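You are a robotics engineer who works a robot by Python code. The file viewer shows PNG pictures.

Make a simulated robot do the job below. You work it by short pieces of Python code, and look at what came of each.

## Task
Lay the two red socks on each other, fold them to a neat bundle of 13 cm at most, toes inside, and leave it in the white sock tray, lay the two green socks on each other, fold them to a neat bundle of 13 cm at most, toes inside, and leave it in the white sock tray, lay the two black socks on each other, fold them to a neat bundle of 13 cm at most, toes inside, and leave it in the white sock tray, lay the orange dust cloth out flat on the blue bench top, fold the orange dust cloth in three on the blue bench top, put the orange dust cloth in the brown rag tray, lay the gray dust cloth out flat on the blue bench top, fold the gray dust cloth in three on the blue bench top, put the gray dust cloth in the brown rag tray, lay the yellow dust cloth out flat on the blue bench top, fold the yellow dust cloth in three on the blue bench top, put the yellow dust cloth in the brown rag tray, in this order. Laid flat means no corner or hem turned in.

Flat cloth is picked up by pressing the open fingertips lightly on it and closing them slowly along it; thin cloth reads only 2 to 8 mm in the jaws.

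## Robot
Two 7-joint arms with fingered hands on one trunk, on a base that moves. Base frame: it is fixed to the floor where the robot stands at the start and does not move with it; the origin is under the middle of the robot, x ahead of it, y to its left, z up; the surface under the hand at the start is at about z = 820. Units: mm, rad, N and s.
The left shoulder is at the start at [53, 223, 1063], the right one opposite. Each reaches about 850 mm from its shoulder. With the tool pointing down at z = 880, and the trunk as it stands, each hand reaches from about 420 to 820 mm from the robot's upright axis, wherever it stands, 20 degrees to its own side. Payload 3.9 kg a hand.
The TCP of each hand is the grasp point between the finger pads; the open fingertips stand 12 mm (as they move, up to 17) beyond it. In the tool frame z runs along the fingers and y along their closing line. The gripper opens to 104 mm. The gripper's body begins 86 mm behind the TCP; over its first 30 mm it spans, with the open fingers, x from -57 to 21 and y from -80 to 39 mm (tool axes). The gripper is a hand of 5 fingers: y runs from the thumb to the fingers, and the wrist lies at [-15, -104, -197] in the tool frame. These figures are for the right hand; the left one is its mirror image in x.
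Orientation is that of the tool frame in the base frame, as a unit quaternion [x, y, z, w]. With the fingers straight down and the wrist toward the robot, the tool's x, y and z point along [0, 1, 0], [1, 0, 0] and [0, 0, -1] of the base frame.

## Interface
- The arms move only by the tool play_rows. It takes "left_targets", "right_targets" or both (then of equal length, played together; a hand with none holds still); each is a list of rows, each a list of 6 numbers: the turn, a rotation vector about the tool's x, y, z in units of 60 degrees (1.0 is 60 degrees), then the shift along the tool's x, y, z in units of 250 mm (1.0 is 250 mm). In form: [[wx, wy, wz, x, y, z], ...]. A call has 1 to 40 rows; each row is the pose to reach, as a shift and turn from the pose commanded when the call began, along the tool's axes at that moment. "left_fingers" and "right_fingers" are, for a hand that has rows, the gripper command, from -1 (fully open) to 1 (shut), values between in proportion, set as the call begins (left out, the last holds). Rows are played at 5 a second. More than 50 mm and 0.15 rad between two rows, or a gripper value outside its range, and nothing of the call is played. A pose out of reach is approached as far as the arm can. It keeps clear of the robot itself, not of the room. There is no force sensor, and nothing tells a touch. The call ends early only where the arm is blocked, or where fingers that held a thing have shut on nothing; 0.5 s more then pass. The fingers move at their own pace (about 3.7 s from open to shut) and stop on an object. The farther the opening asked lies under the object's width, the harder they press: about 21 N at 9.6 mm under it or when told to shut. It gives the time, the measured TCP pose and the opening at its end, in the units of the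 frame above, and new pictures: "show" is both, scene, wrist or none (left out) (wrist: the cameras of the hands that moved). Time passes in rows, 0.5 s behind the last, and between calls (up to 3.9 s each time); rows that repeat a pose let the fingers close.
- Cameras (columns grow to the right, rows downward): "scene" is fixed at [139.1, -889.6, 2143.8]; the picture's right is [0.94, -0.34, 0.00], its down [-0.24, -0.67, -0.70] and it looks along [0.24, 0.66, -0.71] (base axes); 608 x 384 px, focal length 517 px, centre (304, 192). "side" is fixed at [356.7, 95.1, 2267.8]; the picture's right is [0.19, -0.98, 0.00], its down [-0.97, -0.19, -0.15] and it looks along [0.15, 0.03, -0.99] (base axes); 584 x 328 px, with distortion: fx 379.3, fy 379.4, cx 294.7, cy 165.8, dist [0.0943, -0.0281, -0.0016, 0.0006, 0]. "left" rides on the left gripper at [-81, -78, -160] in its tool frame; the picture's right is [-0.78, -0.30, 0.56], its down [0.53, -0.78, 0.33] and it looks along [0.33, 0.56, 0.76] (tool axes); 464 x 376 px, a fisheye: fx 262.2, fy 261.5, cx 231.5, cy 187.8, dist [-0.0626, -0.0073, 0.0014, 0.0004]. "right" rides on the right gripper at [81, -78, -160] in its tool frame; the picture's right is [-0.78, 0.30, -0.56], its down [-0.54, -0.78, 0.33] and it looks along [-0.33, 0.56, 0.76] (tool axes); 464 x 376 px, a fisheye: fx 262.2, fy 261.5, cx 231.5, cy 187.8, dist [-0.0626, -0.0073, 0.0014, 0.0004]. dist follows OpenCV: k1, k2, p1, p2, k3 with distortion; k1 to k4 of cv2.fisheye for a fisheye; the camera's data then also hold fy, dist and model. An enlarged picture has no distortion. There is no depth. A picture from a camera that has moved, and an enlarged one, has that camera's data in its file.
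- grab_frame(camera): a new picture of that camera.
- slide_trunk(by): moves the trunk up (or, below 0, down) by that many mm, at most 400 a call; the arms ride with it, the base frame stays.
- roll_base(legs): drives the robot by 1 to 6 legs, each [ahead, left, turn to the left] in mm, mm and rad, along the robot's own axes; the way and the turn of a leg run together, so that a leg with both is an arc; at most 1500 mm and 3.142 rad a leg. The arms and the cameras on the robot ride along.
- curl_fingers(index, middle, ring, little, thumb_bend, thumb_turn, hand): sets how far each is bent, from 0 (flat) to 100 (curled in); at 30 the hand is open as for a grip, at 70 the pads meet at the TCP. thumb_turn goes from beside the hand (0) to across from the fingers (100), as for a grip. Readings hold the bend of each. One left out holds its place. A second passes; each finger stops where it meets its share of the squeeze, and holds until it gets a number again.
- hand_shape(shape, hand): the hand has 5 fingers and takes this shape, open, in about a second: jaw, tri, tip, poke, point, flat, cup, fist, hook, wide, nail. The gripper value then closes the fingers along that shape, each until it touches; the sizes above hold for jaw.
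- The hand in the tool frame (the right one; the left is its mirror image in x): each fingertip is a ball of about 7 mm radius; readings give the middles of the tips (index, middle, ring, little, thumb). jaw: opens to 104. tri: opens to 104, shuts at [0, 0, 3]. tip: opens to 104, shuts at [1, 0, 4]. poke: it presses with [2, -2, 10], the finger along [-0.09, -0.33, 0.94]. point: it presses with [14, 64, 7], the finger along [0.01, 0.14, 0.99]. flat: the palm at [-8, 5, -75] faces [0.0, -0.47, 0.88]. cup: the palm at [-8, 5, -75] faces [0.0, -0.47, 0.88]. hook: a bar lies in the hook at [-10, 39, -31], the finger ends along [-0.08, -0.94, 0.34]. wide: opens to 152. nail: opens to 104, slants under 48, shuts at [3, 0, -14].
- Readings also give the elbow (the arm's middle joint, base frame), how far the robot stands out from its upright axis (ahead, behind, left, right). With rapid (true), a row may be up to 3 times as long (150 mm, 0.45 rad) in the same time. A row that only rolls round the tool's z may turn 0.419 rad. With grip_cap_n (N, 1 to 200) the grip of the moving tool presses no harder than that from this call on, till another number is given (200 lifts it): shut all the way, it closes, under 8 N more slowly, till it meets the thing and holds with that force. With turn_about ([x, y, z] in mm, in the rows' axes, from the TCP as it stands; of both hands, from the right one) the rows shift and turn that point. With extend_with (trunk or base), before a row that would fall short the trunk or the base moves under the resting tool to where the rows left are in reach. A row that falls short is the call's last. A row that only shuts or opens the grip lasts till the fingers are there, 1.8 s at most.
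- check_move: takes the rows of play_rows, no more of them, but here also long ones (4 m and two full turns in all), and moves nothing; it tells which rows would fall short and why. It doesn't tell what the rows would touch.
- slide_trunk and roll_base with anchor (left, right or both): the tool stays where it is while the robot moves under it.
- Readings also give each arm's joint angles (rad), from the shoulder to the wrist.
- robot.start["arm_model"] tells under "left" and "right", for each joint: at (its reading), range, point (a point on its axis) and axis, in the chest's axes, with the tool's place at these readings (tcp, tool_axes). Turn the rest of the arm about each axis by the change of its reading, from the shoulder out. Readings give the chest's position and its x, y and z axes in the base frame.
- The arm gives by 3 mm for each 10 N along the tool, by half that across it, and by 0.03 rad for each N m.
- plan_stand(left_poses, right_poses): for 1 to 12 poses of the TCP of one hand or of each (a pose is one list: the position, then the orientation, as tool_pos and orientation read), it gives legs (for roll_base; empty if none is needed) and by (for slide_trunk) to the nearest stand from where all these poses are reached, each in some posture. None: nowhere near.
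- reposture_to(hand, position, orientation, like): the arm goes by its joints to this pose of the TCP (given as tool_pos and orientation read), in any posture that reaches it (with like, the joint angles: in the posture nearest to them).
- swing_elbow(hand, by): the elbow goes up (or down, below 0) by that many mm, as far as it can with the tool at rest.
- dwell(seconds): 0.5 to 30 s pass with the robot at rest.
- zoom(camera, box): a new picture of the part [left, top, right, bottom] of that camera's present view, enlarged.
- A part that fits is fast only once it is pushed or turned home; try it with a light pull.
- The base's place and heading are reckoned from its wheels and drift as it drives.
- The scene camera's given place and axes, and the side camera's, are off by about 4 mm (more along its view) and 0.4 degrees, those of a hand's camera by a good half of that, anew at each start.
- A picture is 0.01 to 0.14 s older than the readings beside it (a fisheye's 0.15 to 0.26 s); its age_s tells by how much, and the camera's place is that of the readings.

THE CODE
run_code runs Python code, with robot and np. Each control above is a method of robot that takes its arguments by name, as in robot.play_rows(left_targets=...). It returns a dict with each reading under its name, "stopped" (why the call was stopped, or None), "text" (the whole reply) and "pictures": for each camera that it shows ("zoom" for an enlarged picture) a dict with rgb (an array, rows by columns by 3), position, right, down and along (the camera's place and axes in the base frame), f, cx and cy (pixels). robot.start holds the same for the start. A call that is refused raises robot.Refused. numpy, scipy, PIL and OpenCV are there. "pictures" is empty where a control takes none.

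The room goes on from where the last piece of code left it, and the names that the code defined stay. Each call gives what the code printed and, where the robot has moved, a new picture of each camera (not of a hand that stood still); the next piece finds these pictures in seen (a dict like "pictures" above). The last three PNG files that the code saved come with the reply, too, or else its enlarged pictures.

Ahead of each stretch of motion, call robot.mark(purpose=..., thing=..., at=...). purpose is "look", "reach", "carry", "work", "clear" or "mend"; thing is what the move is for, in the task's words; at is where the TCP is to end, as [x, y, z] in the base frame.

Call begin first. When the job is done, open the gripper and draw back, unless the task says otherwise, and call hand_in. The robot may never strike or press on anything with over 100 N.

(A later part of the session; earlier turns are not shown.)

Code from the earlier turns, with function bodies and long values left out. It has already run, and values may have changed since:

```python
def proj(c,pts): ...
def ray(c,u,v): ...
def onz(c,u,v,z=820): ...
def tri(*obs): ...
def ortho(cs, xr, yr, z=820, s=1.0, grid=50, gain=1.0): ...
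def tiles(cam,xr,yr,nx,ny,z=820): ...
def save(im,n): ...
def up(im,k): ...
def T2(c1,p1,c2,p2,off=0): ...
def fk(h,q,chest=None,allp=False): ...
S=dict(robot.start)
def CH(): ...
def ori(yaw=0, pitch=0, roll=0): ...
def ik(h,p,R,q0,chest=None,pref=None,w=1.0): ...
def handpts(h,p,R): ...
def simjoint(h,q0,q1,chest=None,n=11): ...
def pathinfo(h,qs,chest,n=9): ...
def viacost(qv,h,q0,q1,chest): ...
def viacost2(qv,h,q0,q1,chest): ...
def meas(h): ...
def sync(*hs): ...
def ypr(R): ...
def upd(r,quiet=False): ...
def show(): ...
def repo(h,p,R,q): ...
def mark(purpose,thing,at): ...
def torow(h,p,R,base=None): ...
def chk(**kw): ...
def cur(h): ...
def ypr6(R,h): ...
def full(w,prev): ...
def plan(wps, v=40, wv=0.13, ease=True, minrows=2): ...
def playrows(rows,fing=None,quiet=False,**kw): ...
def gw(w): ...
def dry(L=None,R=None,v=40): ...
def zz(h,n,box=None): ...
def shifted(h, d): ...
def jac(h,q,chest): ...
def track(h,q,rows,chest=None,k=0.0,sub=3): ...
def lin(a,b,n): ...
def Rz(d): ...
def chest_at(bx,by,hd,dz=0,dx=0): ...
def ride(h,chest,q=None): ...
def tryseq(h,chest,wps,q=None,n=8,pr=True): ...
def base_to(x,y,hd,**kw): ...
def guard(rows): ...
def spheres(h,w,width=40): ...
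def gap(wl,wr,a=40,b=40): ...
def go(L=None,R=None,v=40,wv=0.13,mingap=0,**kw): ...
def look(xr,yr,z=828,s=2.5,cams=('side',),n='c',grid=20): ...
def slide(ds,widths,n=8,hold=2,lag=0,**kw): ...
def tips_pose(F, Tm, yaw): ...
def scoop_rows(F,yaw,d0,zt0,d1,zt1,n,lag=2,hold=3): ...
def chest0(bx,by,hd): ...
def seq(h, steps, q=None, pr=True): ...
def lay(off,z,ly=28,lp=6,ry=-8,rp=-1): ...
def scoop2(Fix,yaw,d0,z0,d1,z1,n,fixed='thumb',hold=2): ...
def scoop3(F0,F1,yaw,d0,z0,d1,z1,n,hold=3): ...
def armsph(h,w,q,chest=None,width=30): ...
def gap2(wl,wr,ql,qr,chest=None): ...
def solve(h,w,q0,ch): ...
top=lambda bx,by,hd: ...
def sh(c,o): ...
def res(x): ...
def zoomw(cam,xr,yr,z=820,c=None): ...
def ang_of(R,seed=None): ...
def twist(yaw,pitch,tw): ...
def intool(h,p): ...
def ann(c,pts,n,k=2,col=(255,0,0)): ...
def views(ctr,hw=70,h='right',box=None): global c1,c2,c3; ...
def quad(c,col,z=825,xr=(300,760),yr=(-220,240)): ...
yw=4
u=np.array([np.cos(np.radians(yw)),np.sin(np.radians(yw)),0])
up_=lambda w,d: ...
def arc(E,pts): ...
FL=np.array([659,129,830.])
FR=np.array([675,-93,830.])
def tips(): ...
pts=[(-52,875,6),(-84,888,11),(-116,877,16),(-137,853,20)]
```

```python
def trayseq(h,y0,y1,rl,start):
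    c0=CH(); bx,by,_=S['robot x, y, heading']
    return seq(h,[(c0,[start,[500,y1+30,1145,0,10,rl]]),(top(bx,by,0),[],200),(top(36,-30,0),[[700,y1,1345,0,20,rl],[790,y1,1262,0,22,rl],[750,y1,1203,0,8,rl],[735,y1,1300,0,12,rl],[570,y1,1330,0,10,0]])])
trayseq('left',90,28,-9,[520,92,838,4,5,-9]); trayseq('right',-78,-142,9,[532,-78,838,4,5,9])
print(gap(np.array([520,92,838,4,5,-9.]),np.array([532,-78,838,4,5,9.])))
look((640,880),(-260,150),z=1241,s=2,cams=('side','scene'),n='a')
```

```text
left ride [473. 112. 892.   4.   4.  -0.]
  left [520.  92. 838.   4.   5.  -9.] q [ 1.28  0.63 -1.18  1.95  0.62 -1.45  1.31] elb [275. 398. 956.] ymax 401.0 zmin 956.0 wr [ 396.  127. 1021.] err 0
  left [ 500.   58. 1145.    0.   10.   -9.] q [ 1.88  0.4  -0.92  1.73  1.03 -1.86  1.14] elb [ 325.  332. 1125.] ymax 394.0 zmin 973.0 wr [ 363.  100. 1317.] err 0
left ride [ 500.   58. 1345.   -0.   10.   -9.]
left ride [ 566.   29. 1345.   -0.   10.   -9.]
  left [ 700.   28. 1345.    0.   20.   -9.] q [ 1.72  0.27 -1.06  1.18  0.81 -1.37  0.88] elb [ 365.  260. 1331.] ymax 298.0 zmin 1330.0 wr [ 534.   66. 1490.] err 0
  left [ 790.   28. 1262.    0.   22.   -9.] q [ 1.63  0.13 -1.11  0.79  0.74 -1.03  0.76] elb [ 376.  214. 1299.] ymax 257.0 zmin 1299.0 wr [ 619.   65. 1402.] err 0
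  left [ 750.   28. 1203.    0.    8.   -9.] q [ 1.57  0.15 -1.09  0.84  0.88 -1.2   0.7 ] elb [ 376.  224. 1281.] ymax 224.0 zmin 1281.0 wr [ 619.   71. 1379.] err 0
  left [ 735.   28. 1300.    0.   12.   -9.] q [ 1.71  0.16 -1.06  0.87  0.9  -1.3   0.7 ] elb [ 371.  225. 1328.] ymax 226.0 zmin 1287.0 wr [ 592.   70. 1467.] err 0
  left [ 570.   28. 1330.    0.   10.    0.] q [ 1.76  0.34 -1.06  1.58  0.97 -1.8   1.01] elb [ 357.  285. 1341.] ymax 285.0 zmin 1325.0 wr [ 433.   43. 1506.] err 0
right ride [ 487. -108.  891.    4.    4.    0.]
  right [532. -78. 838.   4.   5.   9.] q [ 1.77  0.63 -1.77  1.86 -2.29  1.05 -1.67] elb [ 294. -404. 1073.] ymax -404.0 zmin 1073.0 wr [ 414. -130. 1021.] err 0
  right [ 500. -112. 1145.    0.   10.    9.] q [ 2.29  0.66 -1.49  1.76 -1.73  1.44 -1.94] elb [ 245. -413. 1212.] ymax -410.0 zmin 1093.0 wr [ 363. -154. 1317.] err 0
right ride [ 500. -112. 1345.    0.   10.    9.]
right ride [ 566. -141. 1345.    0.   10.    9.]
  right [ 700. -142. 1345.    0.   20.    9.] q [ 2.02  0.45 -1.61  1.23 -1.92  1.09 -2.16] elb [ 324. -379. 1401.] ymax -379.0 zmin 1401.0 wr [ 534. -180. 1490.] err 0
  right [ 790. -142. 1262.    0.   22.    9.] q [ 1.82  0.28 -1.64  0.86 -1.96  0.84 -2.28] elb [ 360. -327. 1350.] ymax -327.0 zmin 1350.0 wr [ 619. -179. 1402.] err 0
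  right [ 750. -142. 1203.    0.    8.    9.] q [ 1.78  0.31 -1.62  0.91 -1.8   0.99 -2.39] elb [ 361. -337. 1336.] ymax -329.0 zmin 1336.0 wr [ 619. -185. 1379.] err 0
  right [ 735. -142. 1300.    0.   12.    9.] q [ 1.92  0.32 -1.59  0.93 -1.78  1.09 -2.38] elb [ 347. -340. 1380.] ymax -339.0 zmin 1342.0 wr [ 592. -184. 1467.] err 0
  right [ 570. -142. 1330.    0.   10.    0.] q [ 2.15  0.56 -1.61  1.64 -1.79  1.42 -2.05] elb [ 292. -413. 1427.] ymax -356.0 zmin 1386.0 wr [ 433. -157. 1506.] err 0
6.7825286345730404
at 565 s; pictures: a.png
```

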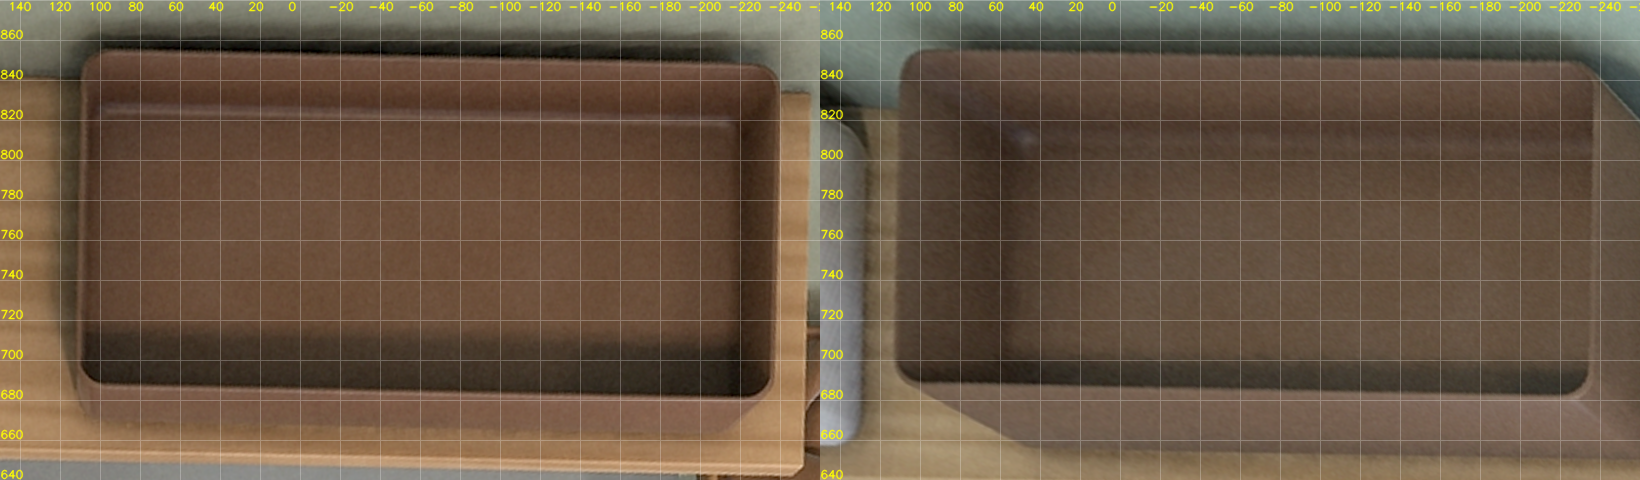

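```python
EL=np.array([487,96,836.]); ER=np.array([501,-77,836.])
SL=scoop3(EL+44*u,EL+43*u+[0,0,-.5],yw,55,827.6,20,830.5,7); SR=scoop3(ER+44*u,ER+43*u+[0,0,-.5],yw,55,827.6,20,830.5,7)
SL[:,5]=-9; SR[:,5]=9
print(SL[[0,7]].round(1),SR[[0,7]].round(1),gap(SL[0],SR[0]))
mark('reach','orange dust cloth',SL[0,:3].round().tolist())
go(L=[up_(SL[0],26),SL[0]],R=[up_(SR[0],26),SR[0]],v=[14,7],wl=41,wr=41,hold=1,mingap=3)
tips(); zz('left','a'); zz('right','b')
```

```text
[[502.9  97.1 835.3   4.    8.7  -9. ]
 [519.1  98.2 836.4   4.   14.   -9. ]] [[516.9 -75.9 835.3   4.    8.7   9. ]
 [533.1 -74.8 836.4   4.   14.    9. ]] 7.999073702364839
left [502.8  96.  836.9] ypr [ 3.8  9.1 -8.7] w 40.3 q [ 1.27  0.67 -1.21  2.06  0.53 -1.48  1.38] elb [267.0, 409.0, 952.0] ('err', array([-0.1, -1.1,  1.6]))
right [516.6 -76.2 837.8] ypr [4.2 9.2 8.9] w 40.6 q [ 1.77  0.66 -1.79  1.97 -2.43  1.09 -1.55] elb [288.0, -410.0, 1072.0] ('err', array([-0.3, -0.3,  2.5]))
t 567.4 base [-29.9, -1.0, -0.005] chest [-18.5, -0.3, 1068.6] 8.7 [-188.0, 204.0]
left [[530.0, 92.1, 838.0], [530.8, 108.7, 835.9], [528.2, 124.6, 837.9], [527.2, 142.5, 846.5], [475.4, 93.0, 829.2]]
right [[544.4, -68.7, 839.3], [544.4, -84.6, 837.0], [546.0, -102.6, 838.0], [547.5, -118.7, 847.2], [488.5, -77.3, 830.5]]
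at 567 s; pictures: scene, right, left, side, a.png, b.png
```

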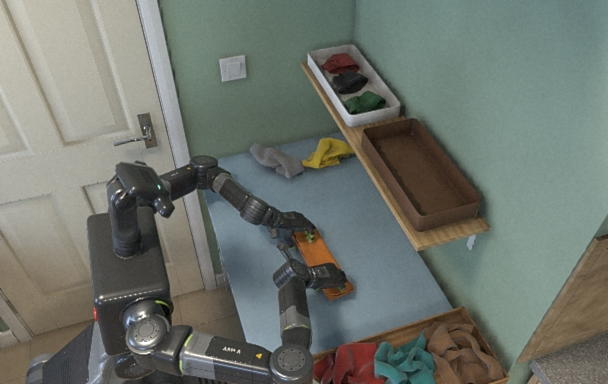

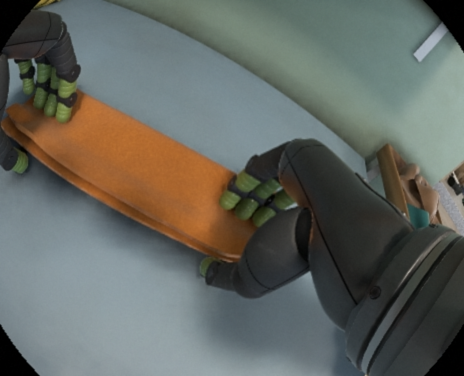

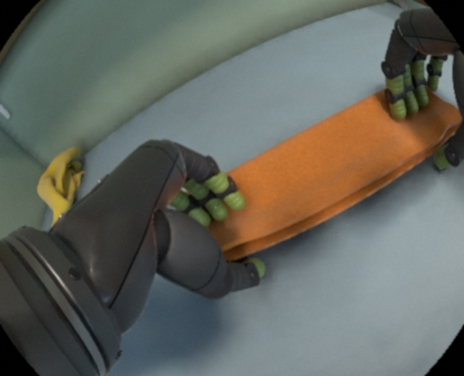

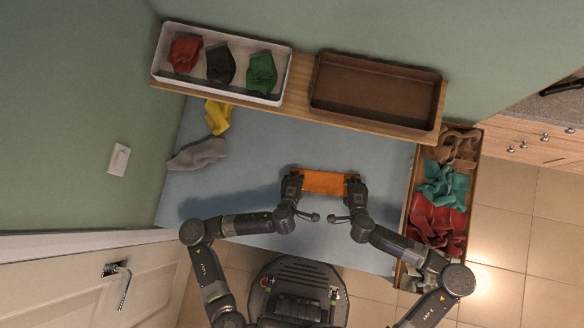

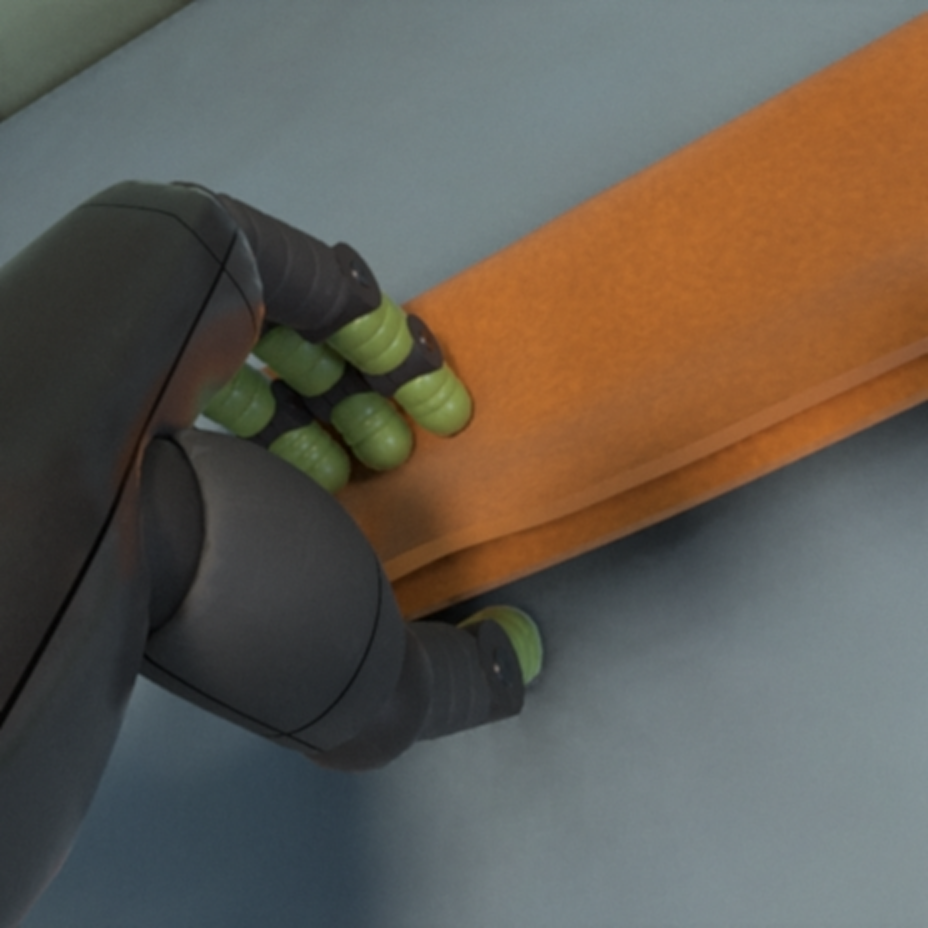

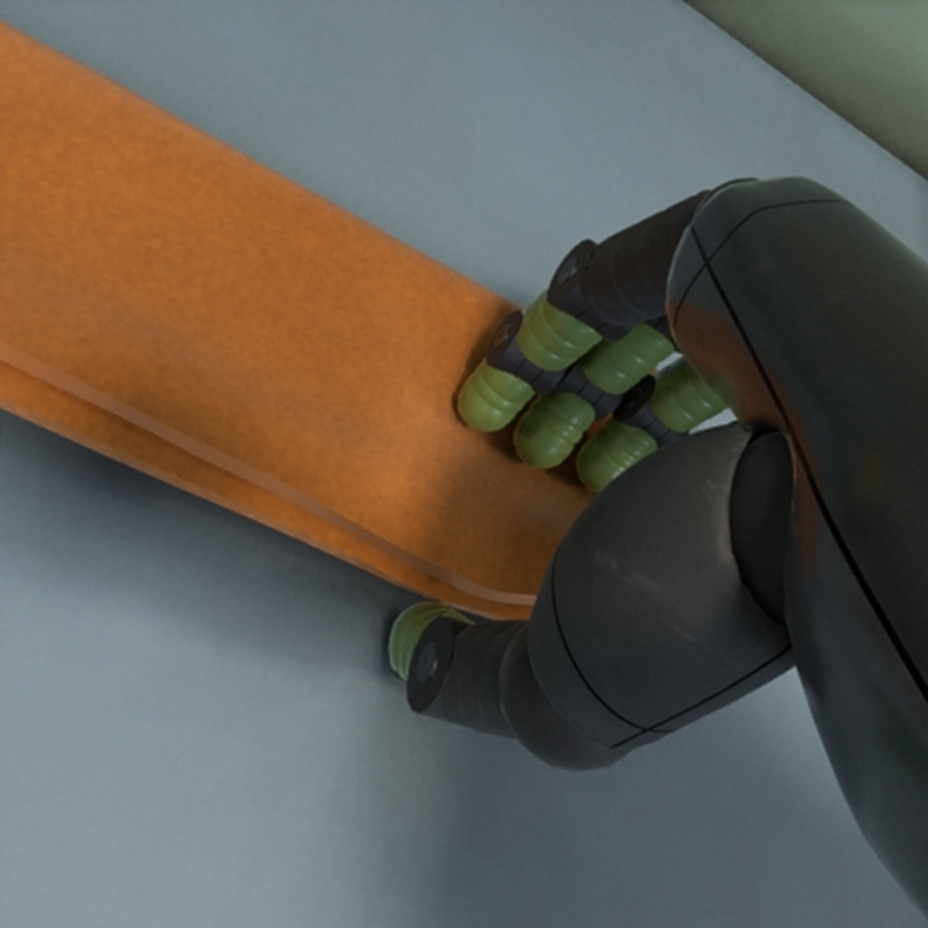

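```python
playrows({'left':SL[1:],'right':SR[1:]},{'left':1,'right':1})
print(S['left_fingertips'],S['right_fingertips'])
mark('carry','orange dust cloth',[750,22,1203])
a=cur('left'); b=cur('right')
go(L=[[a[0]+4,a[1],a[2]+25,4,12,-9],[a[0]+8,a[1]-5,a[2]+80,3,10,-9]],R=[[b[0]+4,b[1],b[2]+25,4,12,9],[b[0]+4,b[1]-5,b[2]+80,3,10,9]],v=[8,14],mingap=3)
print(S['left_fingertips'],S['right_fingertips'])
views([530,0,880],hw=70,h=None); zz('left','c',[180,60,460,340])
```

```text
left [519.6  96.6 840. ] ypr [ 3.9 14.4 -9. ] w 0.0 q [ 1.25  0.66 -1.22  2.05  0.41 -1.44  1.4 ] elb [266.0, 407.0, 947.0] ('err', array([ 0.5, -1.6,  3.6]))
right [533.7 -74.5 840.6] ypr [ 4.4 14.5  8.9] w 0.0 q [ 1.74  0.65 -1.79  1.96 -2.56  1.09 -1.5 ] elb [290.0, -407.0, 1063.0] ('err', array([0.6, 0.3, 4.2]))
t 569.9 base [-29.9, -1.0, -0.005] chest [-18.7, -0.2, 1068.5] 8.7 [-188.0, 204.0]
[[-9.7, 6.1, 4.7], [10.3, 5.4, 3.9], [28.4, -0.7, 0.5], [43.0, 2.0, -11.3], [-1.1, -12.4, 3.9]] [[5.1, 6.7, 4.9], [-11.1, 5.9, 4.3], [-27.3, 0.6, 0.3], [-42.7, 0.6, -12.9], [-0.5, -13.1, 4.1]]
left [527.   91.7 916.9] ypr [ 3.2 10.1 -9.2] w 0.0 q [ 1.41  0.62 -1.11  1.99  0.68 -1.55  1.29] elb [288.0, 396.0, 989.0] ('err', array([-0.1, -1.5,  0.5]))
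right [536.7 -80.5 916.4] ypr [ 3.3 10.2  9.2] w 0.0 q [ 1.9   0.66 -1.71  1.92 -2.24  1.13 -1.67] elb [284.0, -410.0, 1110.0] ('err', array([-0.4, -0.7,  0. ]))
t 572.2 base [-29.9, -1.0, -0.005] chest [-18.3, -0.5, 1070.2] 8.7 [-188.0, 204.0]
[[-9.7, 6.1, 4.7], [10.1, 7.5, 3.5], [26.5, -3.1, -1.2], [43.0, 2.0, -11.3], [-1.1, -12.4, 3.9]] [[8.6, 6.4, 5.1], [-10.2, 5.8, 3.7], [-26.9, -2.0, -1.0], [-42.7, 0.6, -12.9], [1.0, -13.7, 4.2]]
at 572 s; pictures: scene, right, left, side, a.png, b.png, c.png
```

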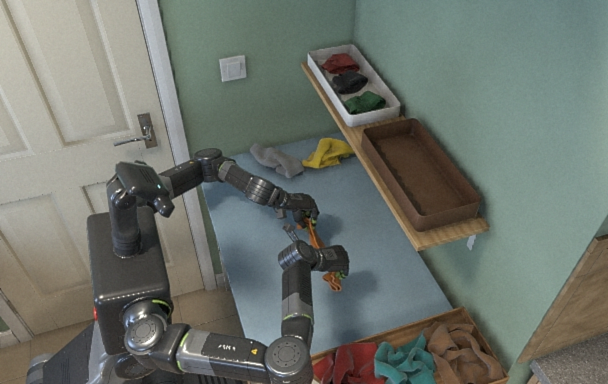

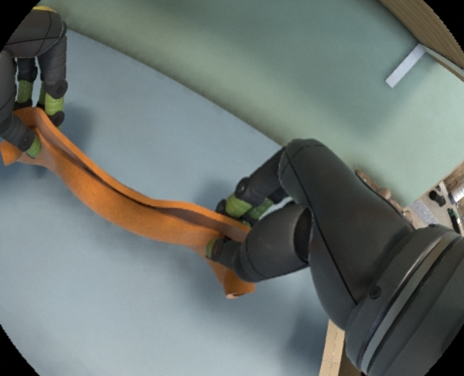

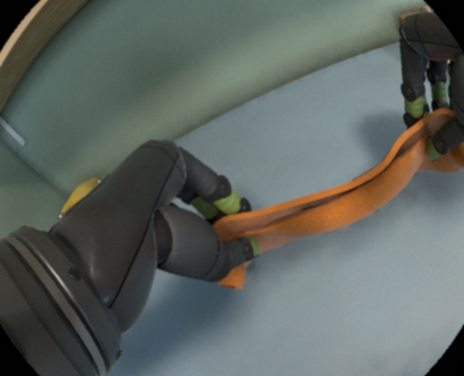

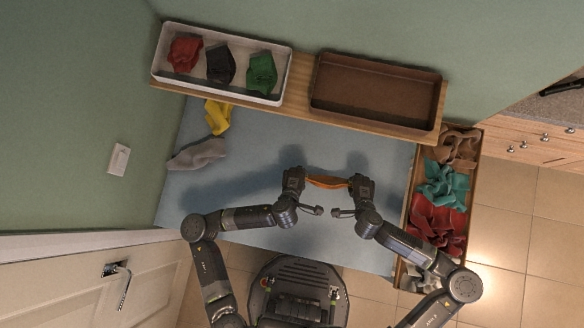

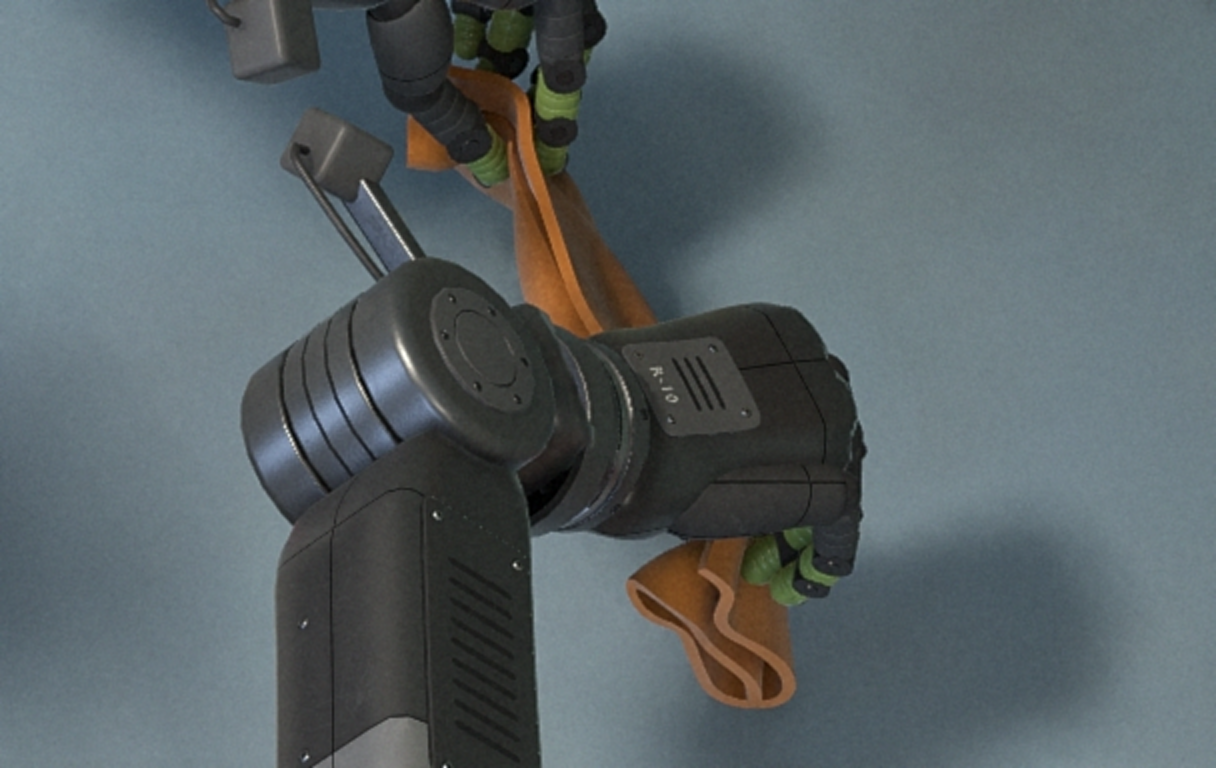

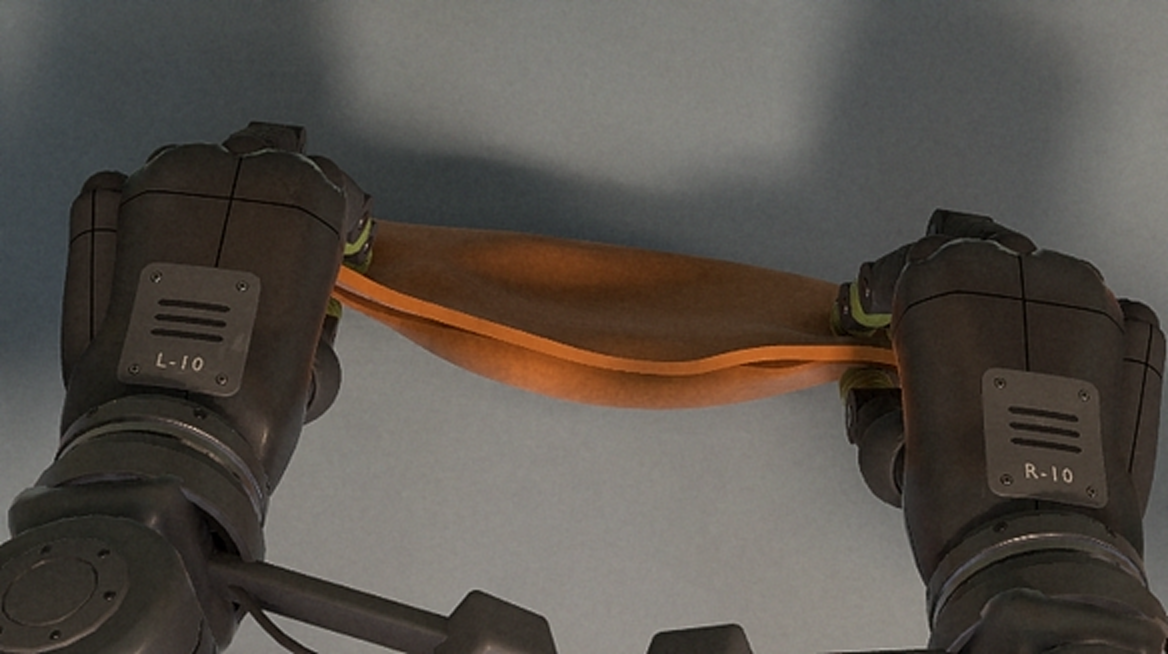

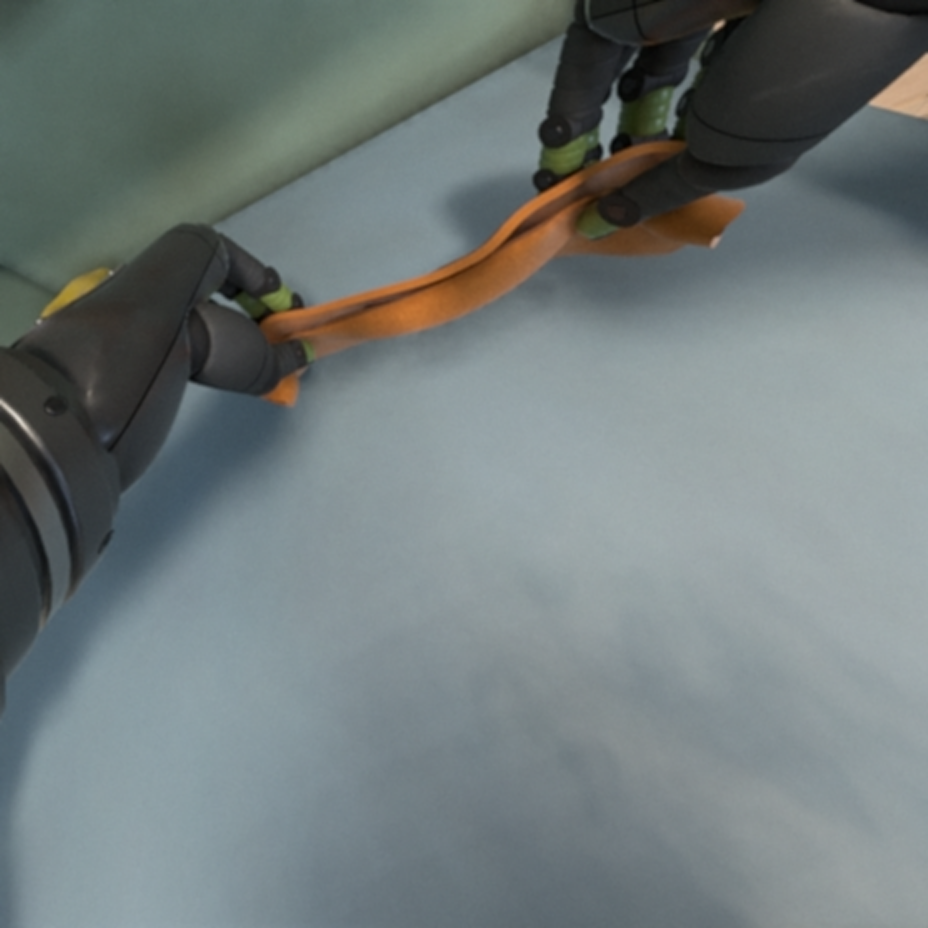

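```python
go(L=[[520,70,1040,1,10,-9],[512,52,1145,-1,10,-9]],R=[[522,-103,1040,1,10,9],[508,-121,1145,-1,10,9]],v=30,mingap=3,quiet=True)
r=robot.slide_trunk(by=200); upd(r,True); sync(); show()
base_to(36,-30,0)
print(S['stands out'])
look((640,880),(-260,150),z=1241,s=2,cams=('left','right'),n='a'); look((640,880),(-260,150),z=1241,s=2,cams=('side',),n='b')
```

```text
left [ 512.2   49.8 1344.4] ypr [-1.  10.2 -9. ] w 0.0 q [ 1.59  0.24 -0.74  1.54  0.78 -1.86  0.91] elb [299.0, 287.0, 1293.0] ('err', array([0., 0., 0.]))
right [ 508.6 -122.7 1344.1] ypr [-0.8 10.3  9. ] w 0.0 q [ 1.96  0.61 -1.34  1.61 -1.87  1.48 -2.07] elb [230.0, -398.0, 1385.0] ('err', array([0., 0., 0.]))
t 578.0 base [-29.9, -1.0, -0.005] chest [-60.6, -0.9, 1273.0] 0.1 [-388.0, 4.0]
left [ 580.4   22.4 1345. ] ypr [-0.8 10.2 -9.1] w 0.0 q [ 1.59  0.24 -0.74  1.54  0.78 -1.87  0.91] elb [366.0, 259.0, 1294.0] ('err', array([0., 0., 0.]))
right [ 576.7 -149.6 1344.7] ypr [-0.6 10.   9. ] w 0.0 q [ 1.97  0.61 -1.34  1.62 -1.87  1.48 -2.06] elb [300.0, -426.0, 1385.0] ('err', array([0., 0., 0.]))
t 579.8 base [35.6, -30.0, -0.0] chest [8.7, -30.3, 1273.1] 0.2 [-387.0, 4.0]
[590.0, 300.0, 360.0, 470.0]
at 581 s; pictures: scene, right, left, side, a.png, b.png
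```

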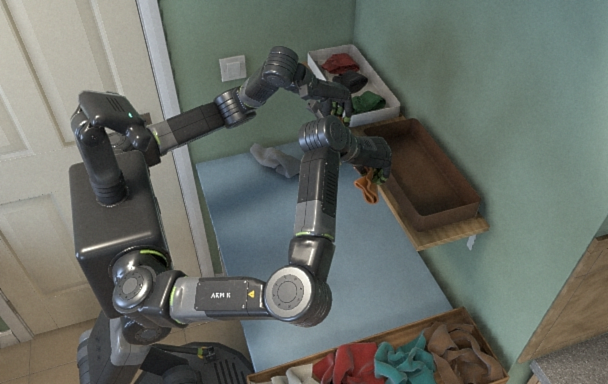

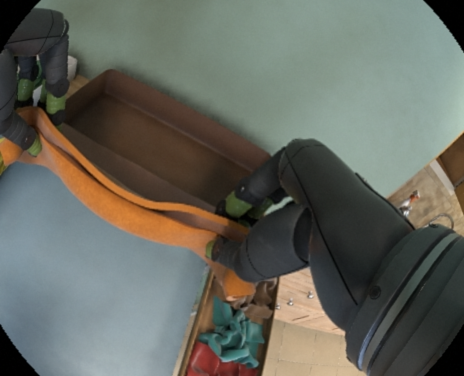

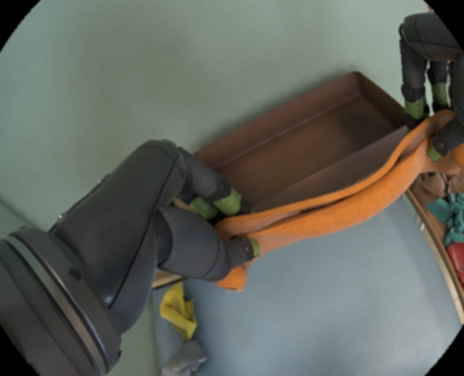

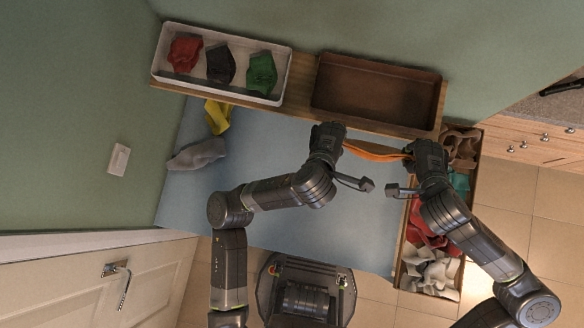

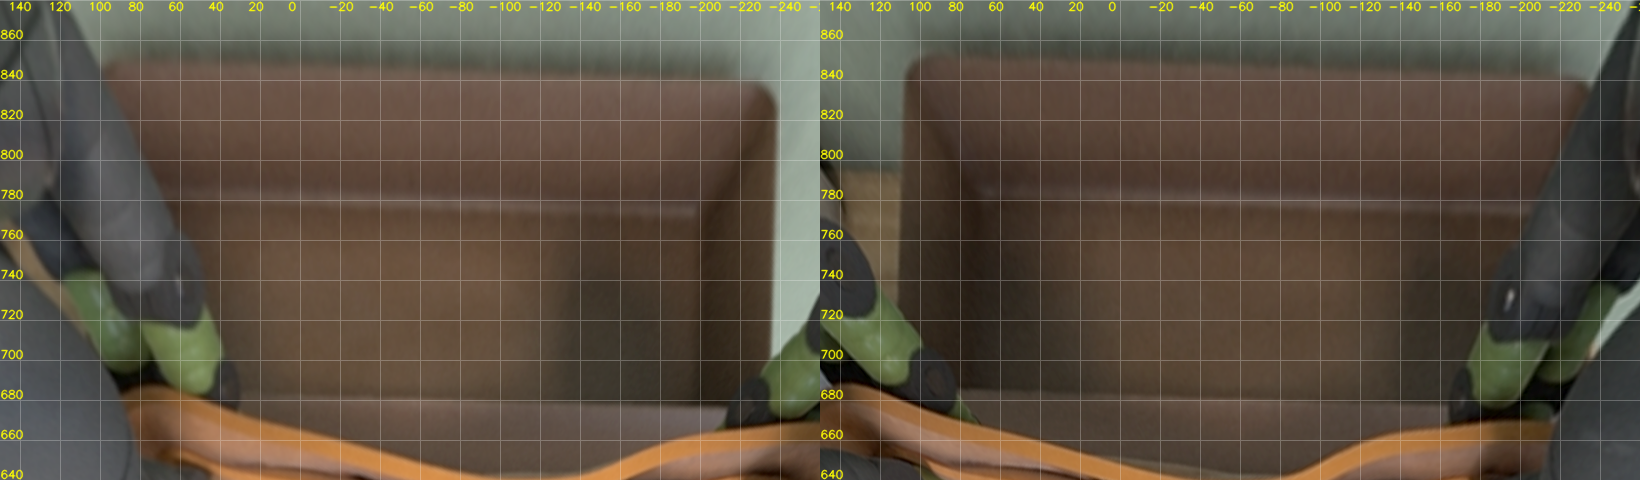

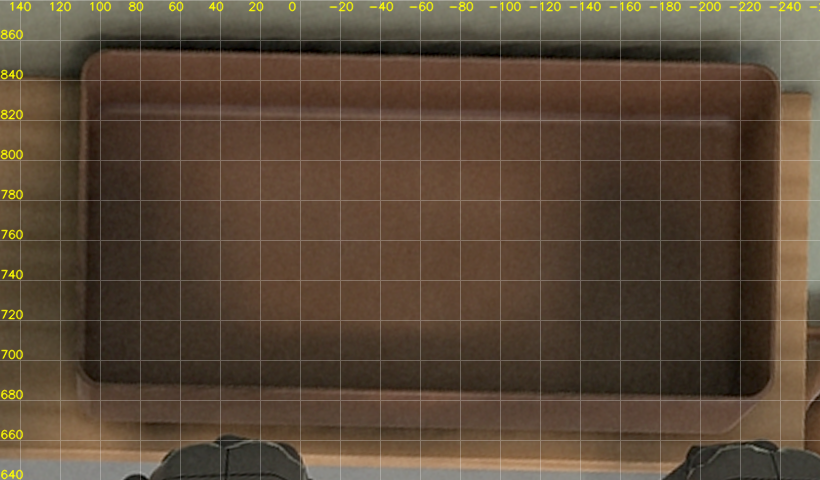

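```python
def both(pts,yc=-65,half=86.5,yaw=-1.3,rl=9):
    d=np.array([-np.sin(np.radians(yaw)),np.cos(np.radians(yaw))])*half
    return dict(L=[[x+d[0],yc+d[1],z,yaw,p,-rl] for x,z,p in pts],R=[[x-d[0],yc-d[1],z,yaw,p,rl] for x,z,p in pts])
mark('carry','orange dust cloth',[752,22,1206])
go(**both([(700,1342,18),(785,1310,25),(803,1262,26),(792,1238,24),(772,1219,18),(754,1207,12)]),v=[28,22,14,9,8,7],mingap=3,force=True)
look((660,870),(-250,120),z=1195,s=2,cams=('side','scene'),n='a'); zz('left','b',[180,60,460,340]); zz('right','c',[4,60,284,340])
```

```text
Traceback (most recent call last):
  File "code195", line 5, in <module>
    go(**both([(700,1342,18),(785,1310,25),(803,1262,26),(792,1238,24),(772,1219,18),(754,1207,12)]),v=[28,22,14,9,8,7],mingap=3,force=True)
    ~~^^^^^^^^^^^^^^^^^^^^^^^^^^^^^^^^^^^^^^^^^^^^^^^^^^^^^^^^^^^^^^^^^^^^^^^^^^^^^^^^^^^^^^^^^^^^^^^^^^^^^^^^^^^^^^^^^^^^^^^^^^^^^^^^^^^^^^
  File "code39", line 8, in go
    if g<mingap: raise RuntimeError('hands too near: %.0f'%g)
                 ^^^^^^^^^^^^^^^^^^^^^^^^^^^^^^^^^^^^^^^^^^^^
RuntimeError: hands too near: -4
at 581 s; pictures: none, as the robot has not moved
```

```python
def both(pts,yc=-65,half=86.5,yaw=-1.3):
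    d=np.array([-np.sin(np.radians(yaw)),np.cos(np.radians(yaw))])*half; rl=lambda p:9+max(0,p-10)*.28
    return dict(L=[[x+d[0],yc+d[1],z,yaw,p,-rl(p)] for x,z,p in pts],R=[[x-d[0],yc-d[1],z,yaw,p,rl(p)] for x,z,p in pts])
go(**both([(700,1342,18),(785,1310,25),(803,1262,26),(792,1238,24),(772,1219,18),(754,1207,12)]),v=[28,22,14,9,8,7],mingap=3)
look((660,870),(-250,120),z=1195,s=2,cams=('side','scene'),n='a'); zz('left','b',[180,60,460,340]); zz('right','c',[4,60,284,340])
```

```text
left [ 756.3   21.9 1207.4] ypr [-1.3 12.2 -9.6] w 0.0 q [ 1.46  0.1  -0.83  0.88  0.62 -1.22  0.63] elb [372.0, 211.0, 1252.0] ('err', array([0.3, 0.4, 0.4]))
right [ 751.9 -150.8 1208. ] ypr [-1.4 12.3  9.4] w 0.0 q [ 1.7   0.36 -1.44  1.   -2.03  1.03 -2.31] elb [354.0, -352.0, 1315.0] ('err', array([-0.1,  0.7,  1. ]))
t 585.7 base [35.2, -29.9, -0.0] chest [8.4, -29.6, 1273.4] 0.2 [-387.0, 4.0]
at 586 s; pictures: scene, right, left, side, a.png, b.png, c.png
```

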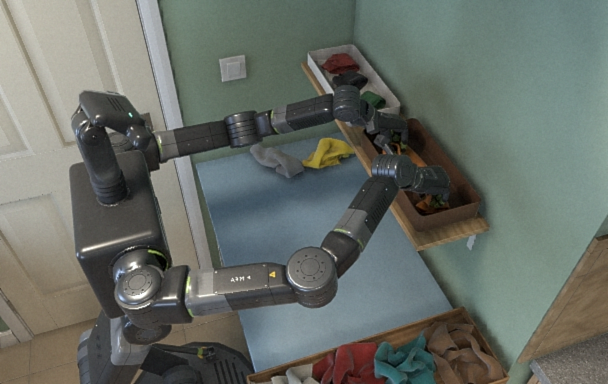

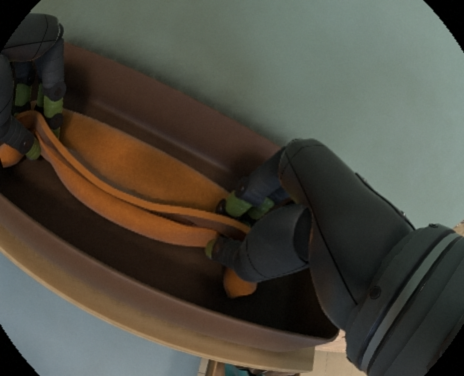

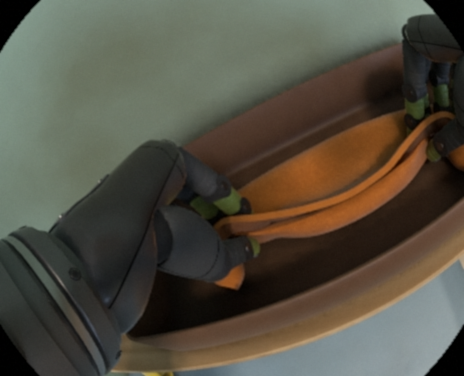

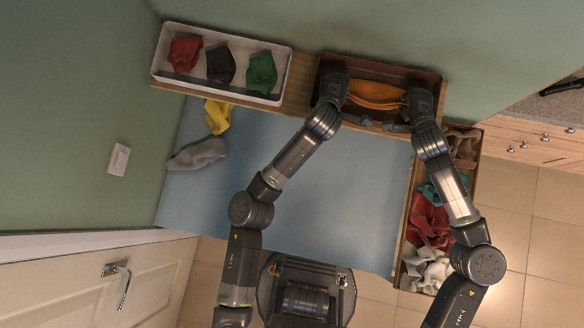

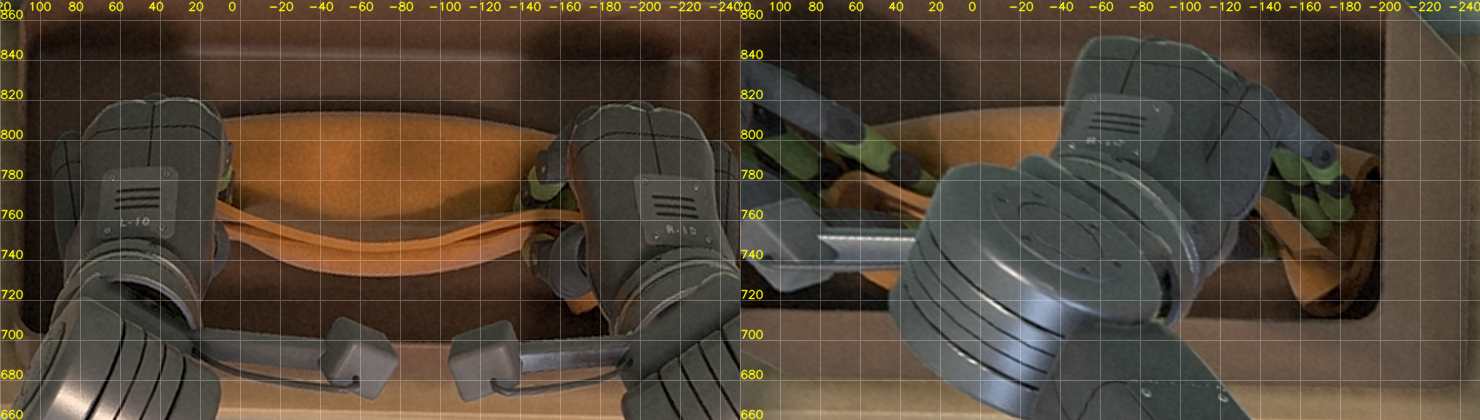

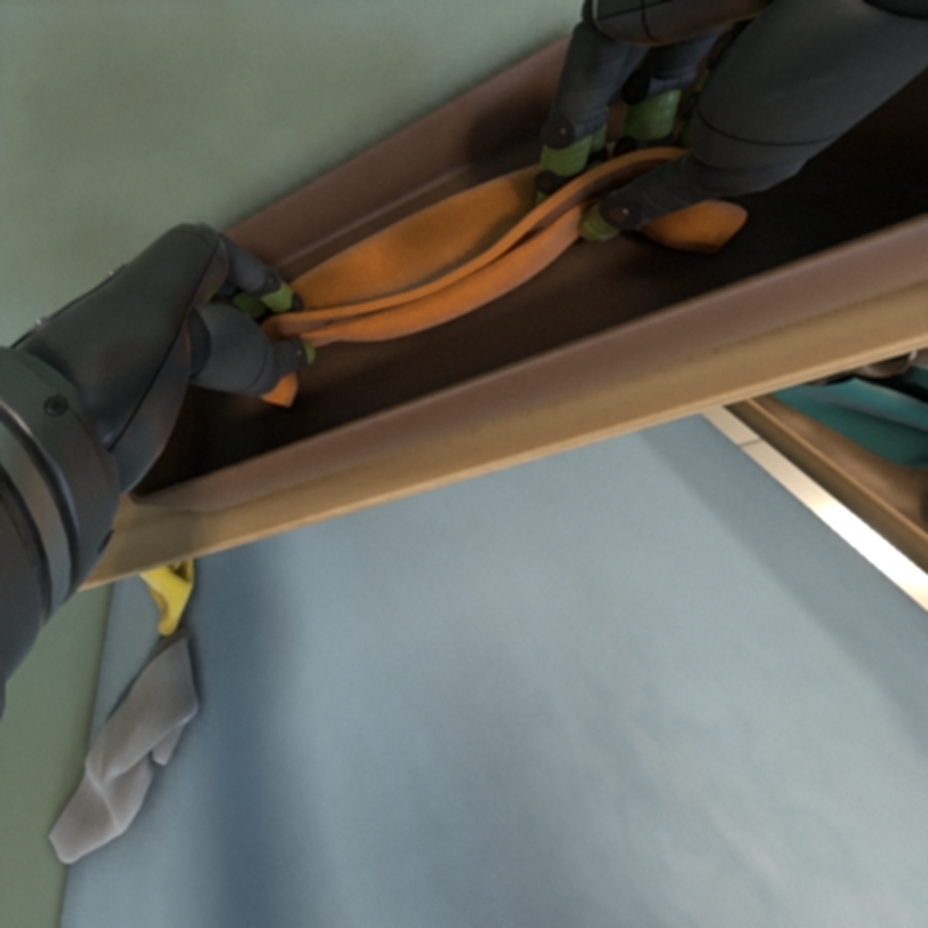

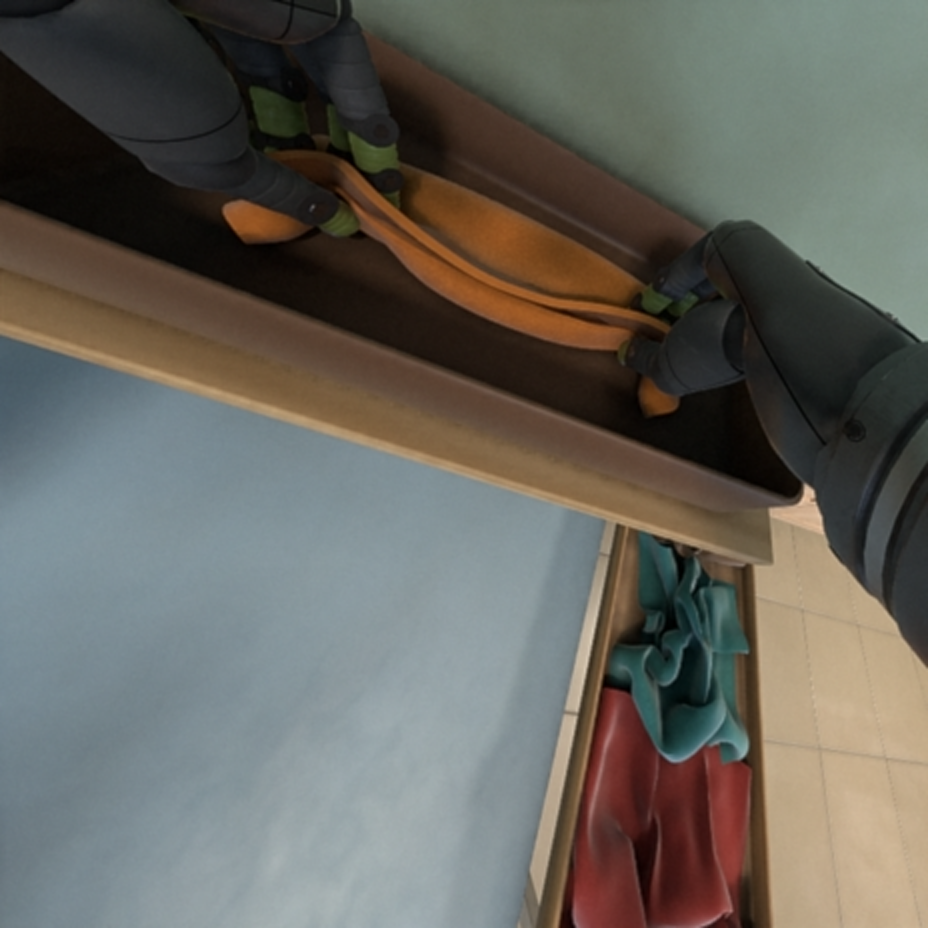

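```python
mark('clear','orange dust cloth',[570,22,1330])
go(**both([(742,1212,8),(736,1228,5),(731,1255,5),(722,1290,6)]),v=[3,5,9,14],wl=28,wr=28,mingap=3,quiet=True)
go(**both([(660,1318,8),(575,1330,10)],half=100),v=26,mingap=3)
look((660,870),(-250,120),z=1195,s=2,cams=('side','scene'),n='a'); c1=zoomw('scene',(680,850),(-240,110),1215); save(up(c1['rgb'],2),'b')
```

```text
left [ 575.9   35.7 1330.3] ypr [-1.5 10.  -8.9] w 28.4 q [ 1.55  0.3  -0.75  1.6   0.81 -1.85  0.91] elb [363.0, 277.0, 1284.0] ('err', array([-1.4,  0.7,  0.3]))
right [ 572.2 -163.6 1330.2] ypr [-1.2 10.   8.7] w 29.0 q [ 1.95  0.67 -1.35  1.67 -1.88  1.46 -2.05] elb [293.0, -440.0, 1377.0] ('err', array([-0.5,  1.4,  0.2]))
t 592.7 base [35.2, -29.9, -0.0] chest [7.2, -29.8, 1273.8] 0.1 [-387.0, 4.0]
at 593 s; pictures: scene, right, left, side, a.png, b.png
```

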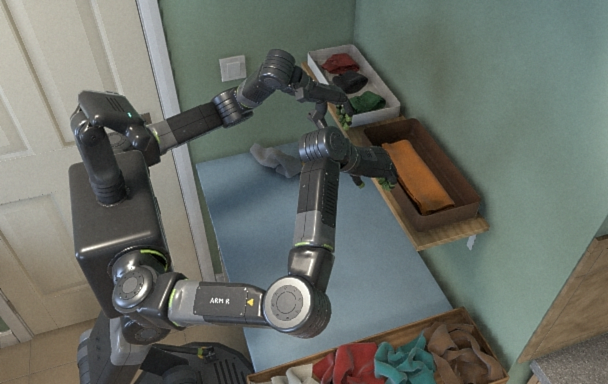

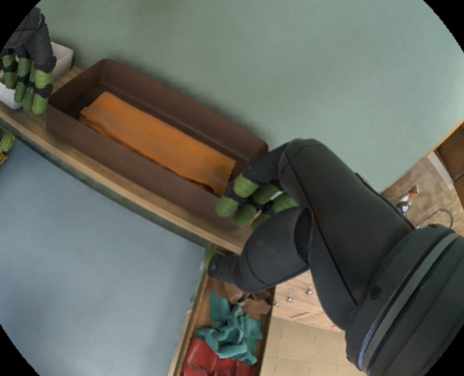

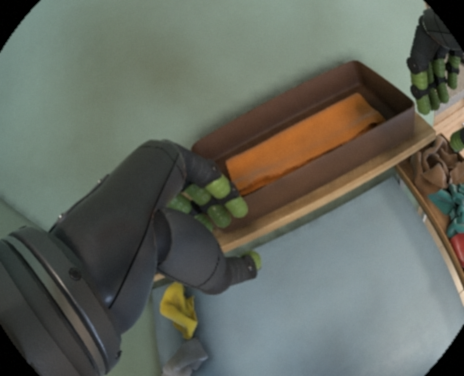

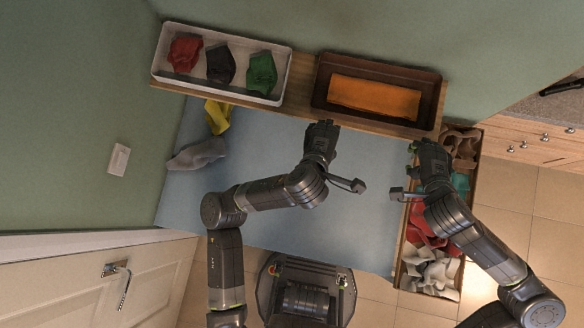

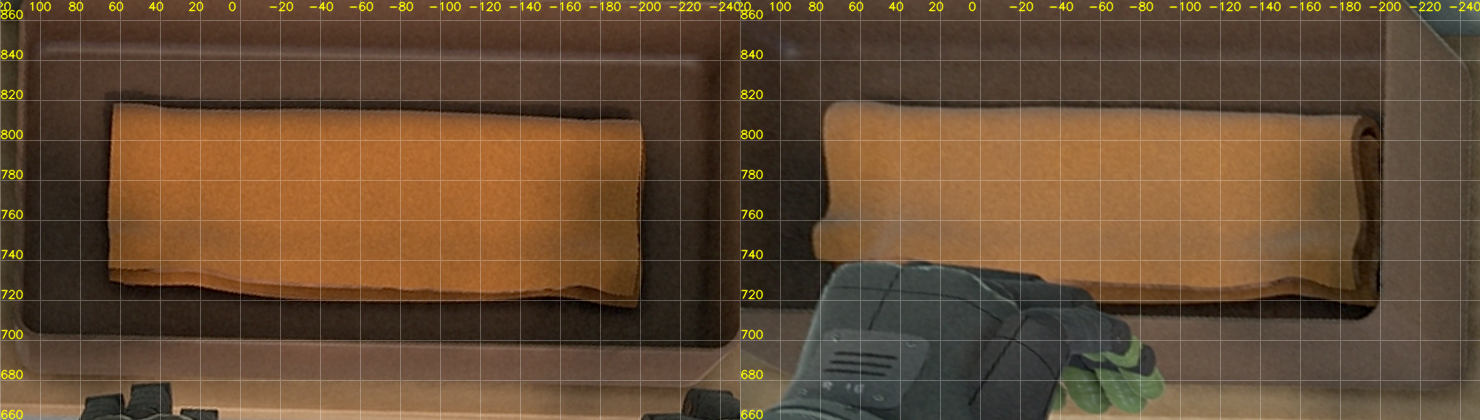

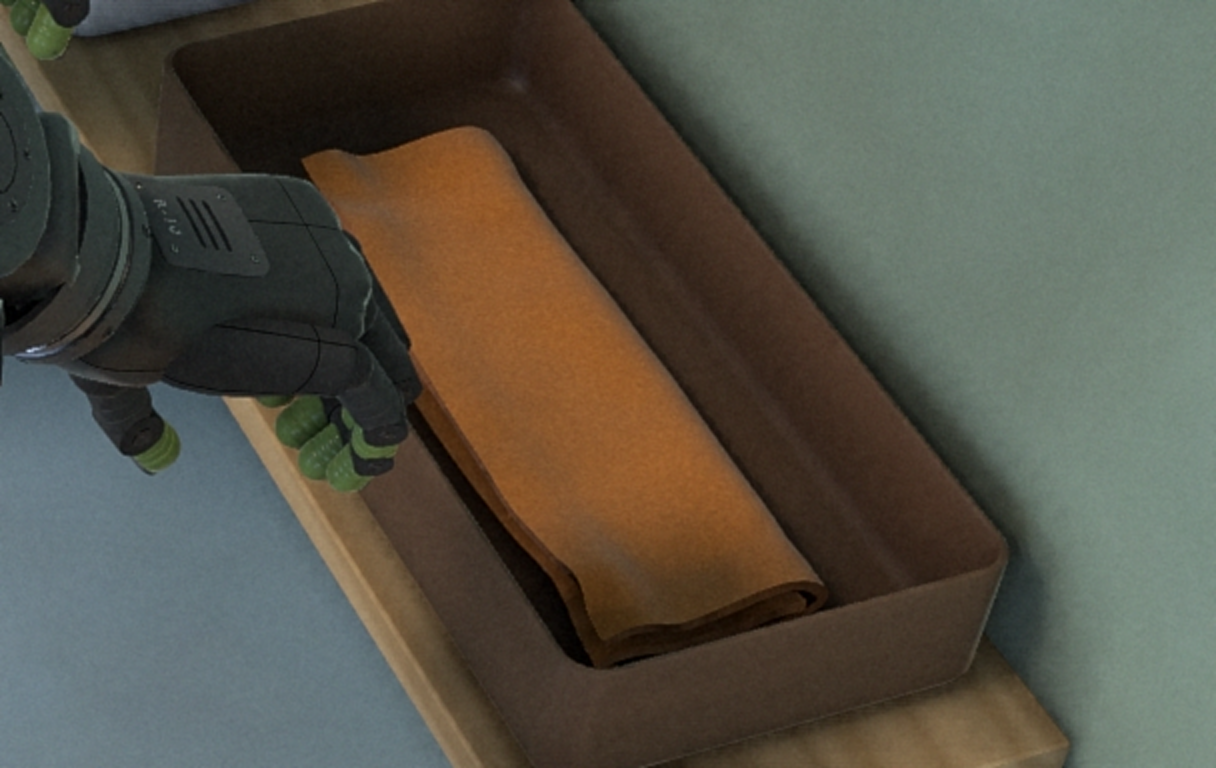

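```python
c1=zoomw('scene',(460,660),(390,630),835); save(up(c1['rgb'],2),'a')
c2=zoomw('side',(460,660),(390,630),835); save(up(c2['rgb'],2),'b')
look((440,700),(370,640),z=828,s=3,cams=('side','scene'),n='c')
```

```text
at 593 s; pictures: a.png, b.png, c.png
```

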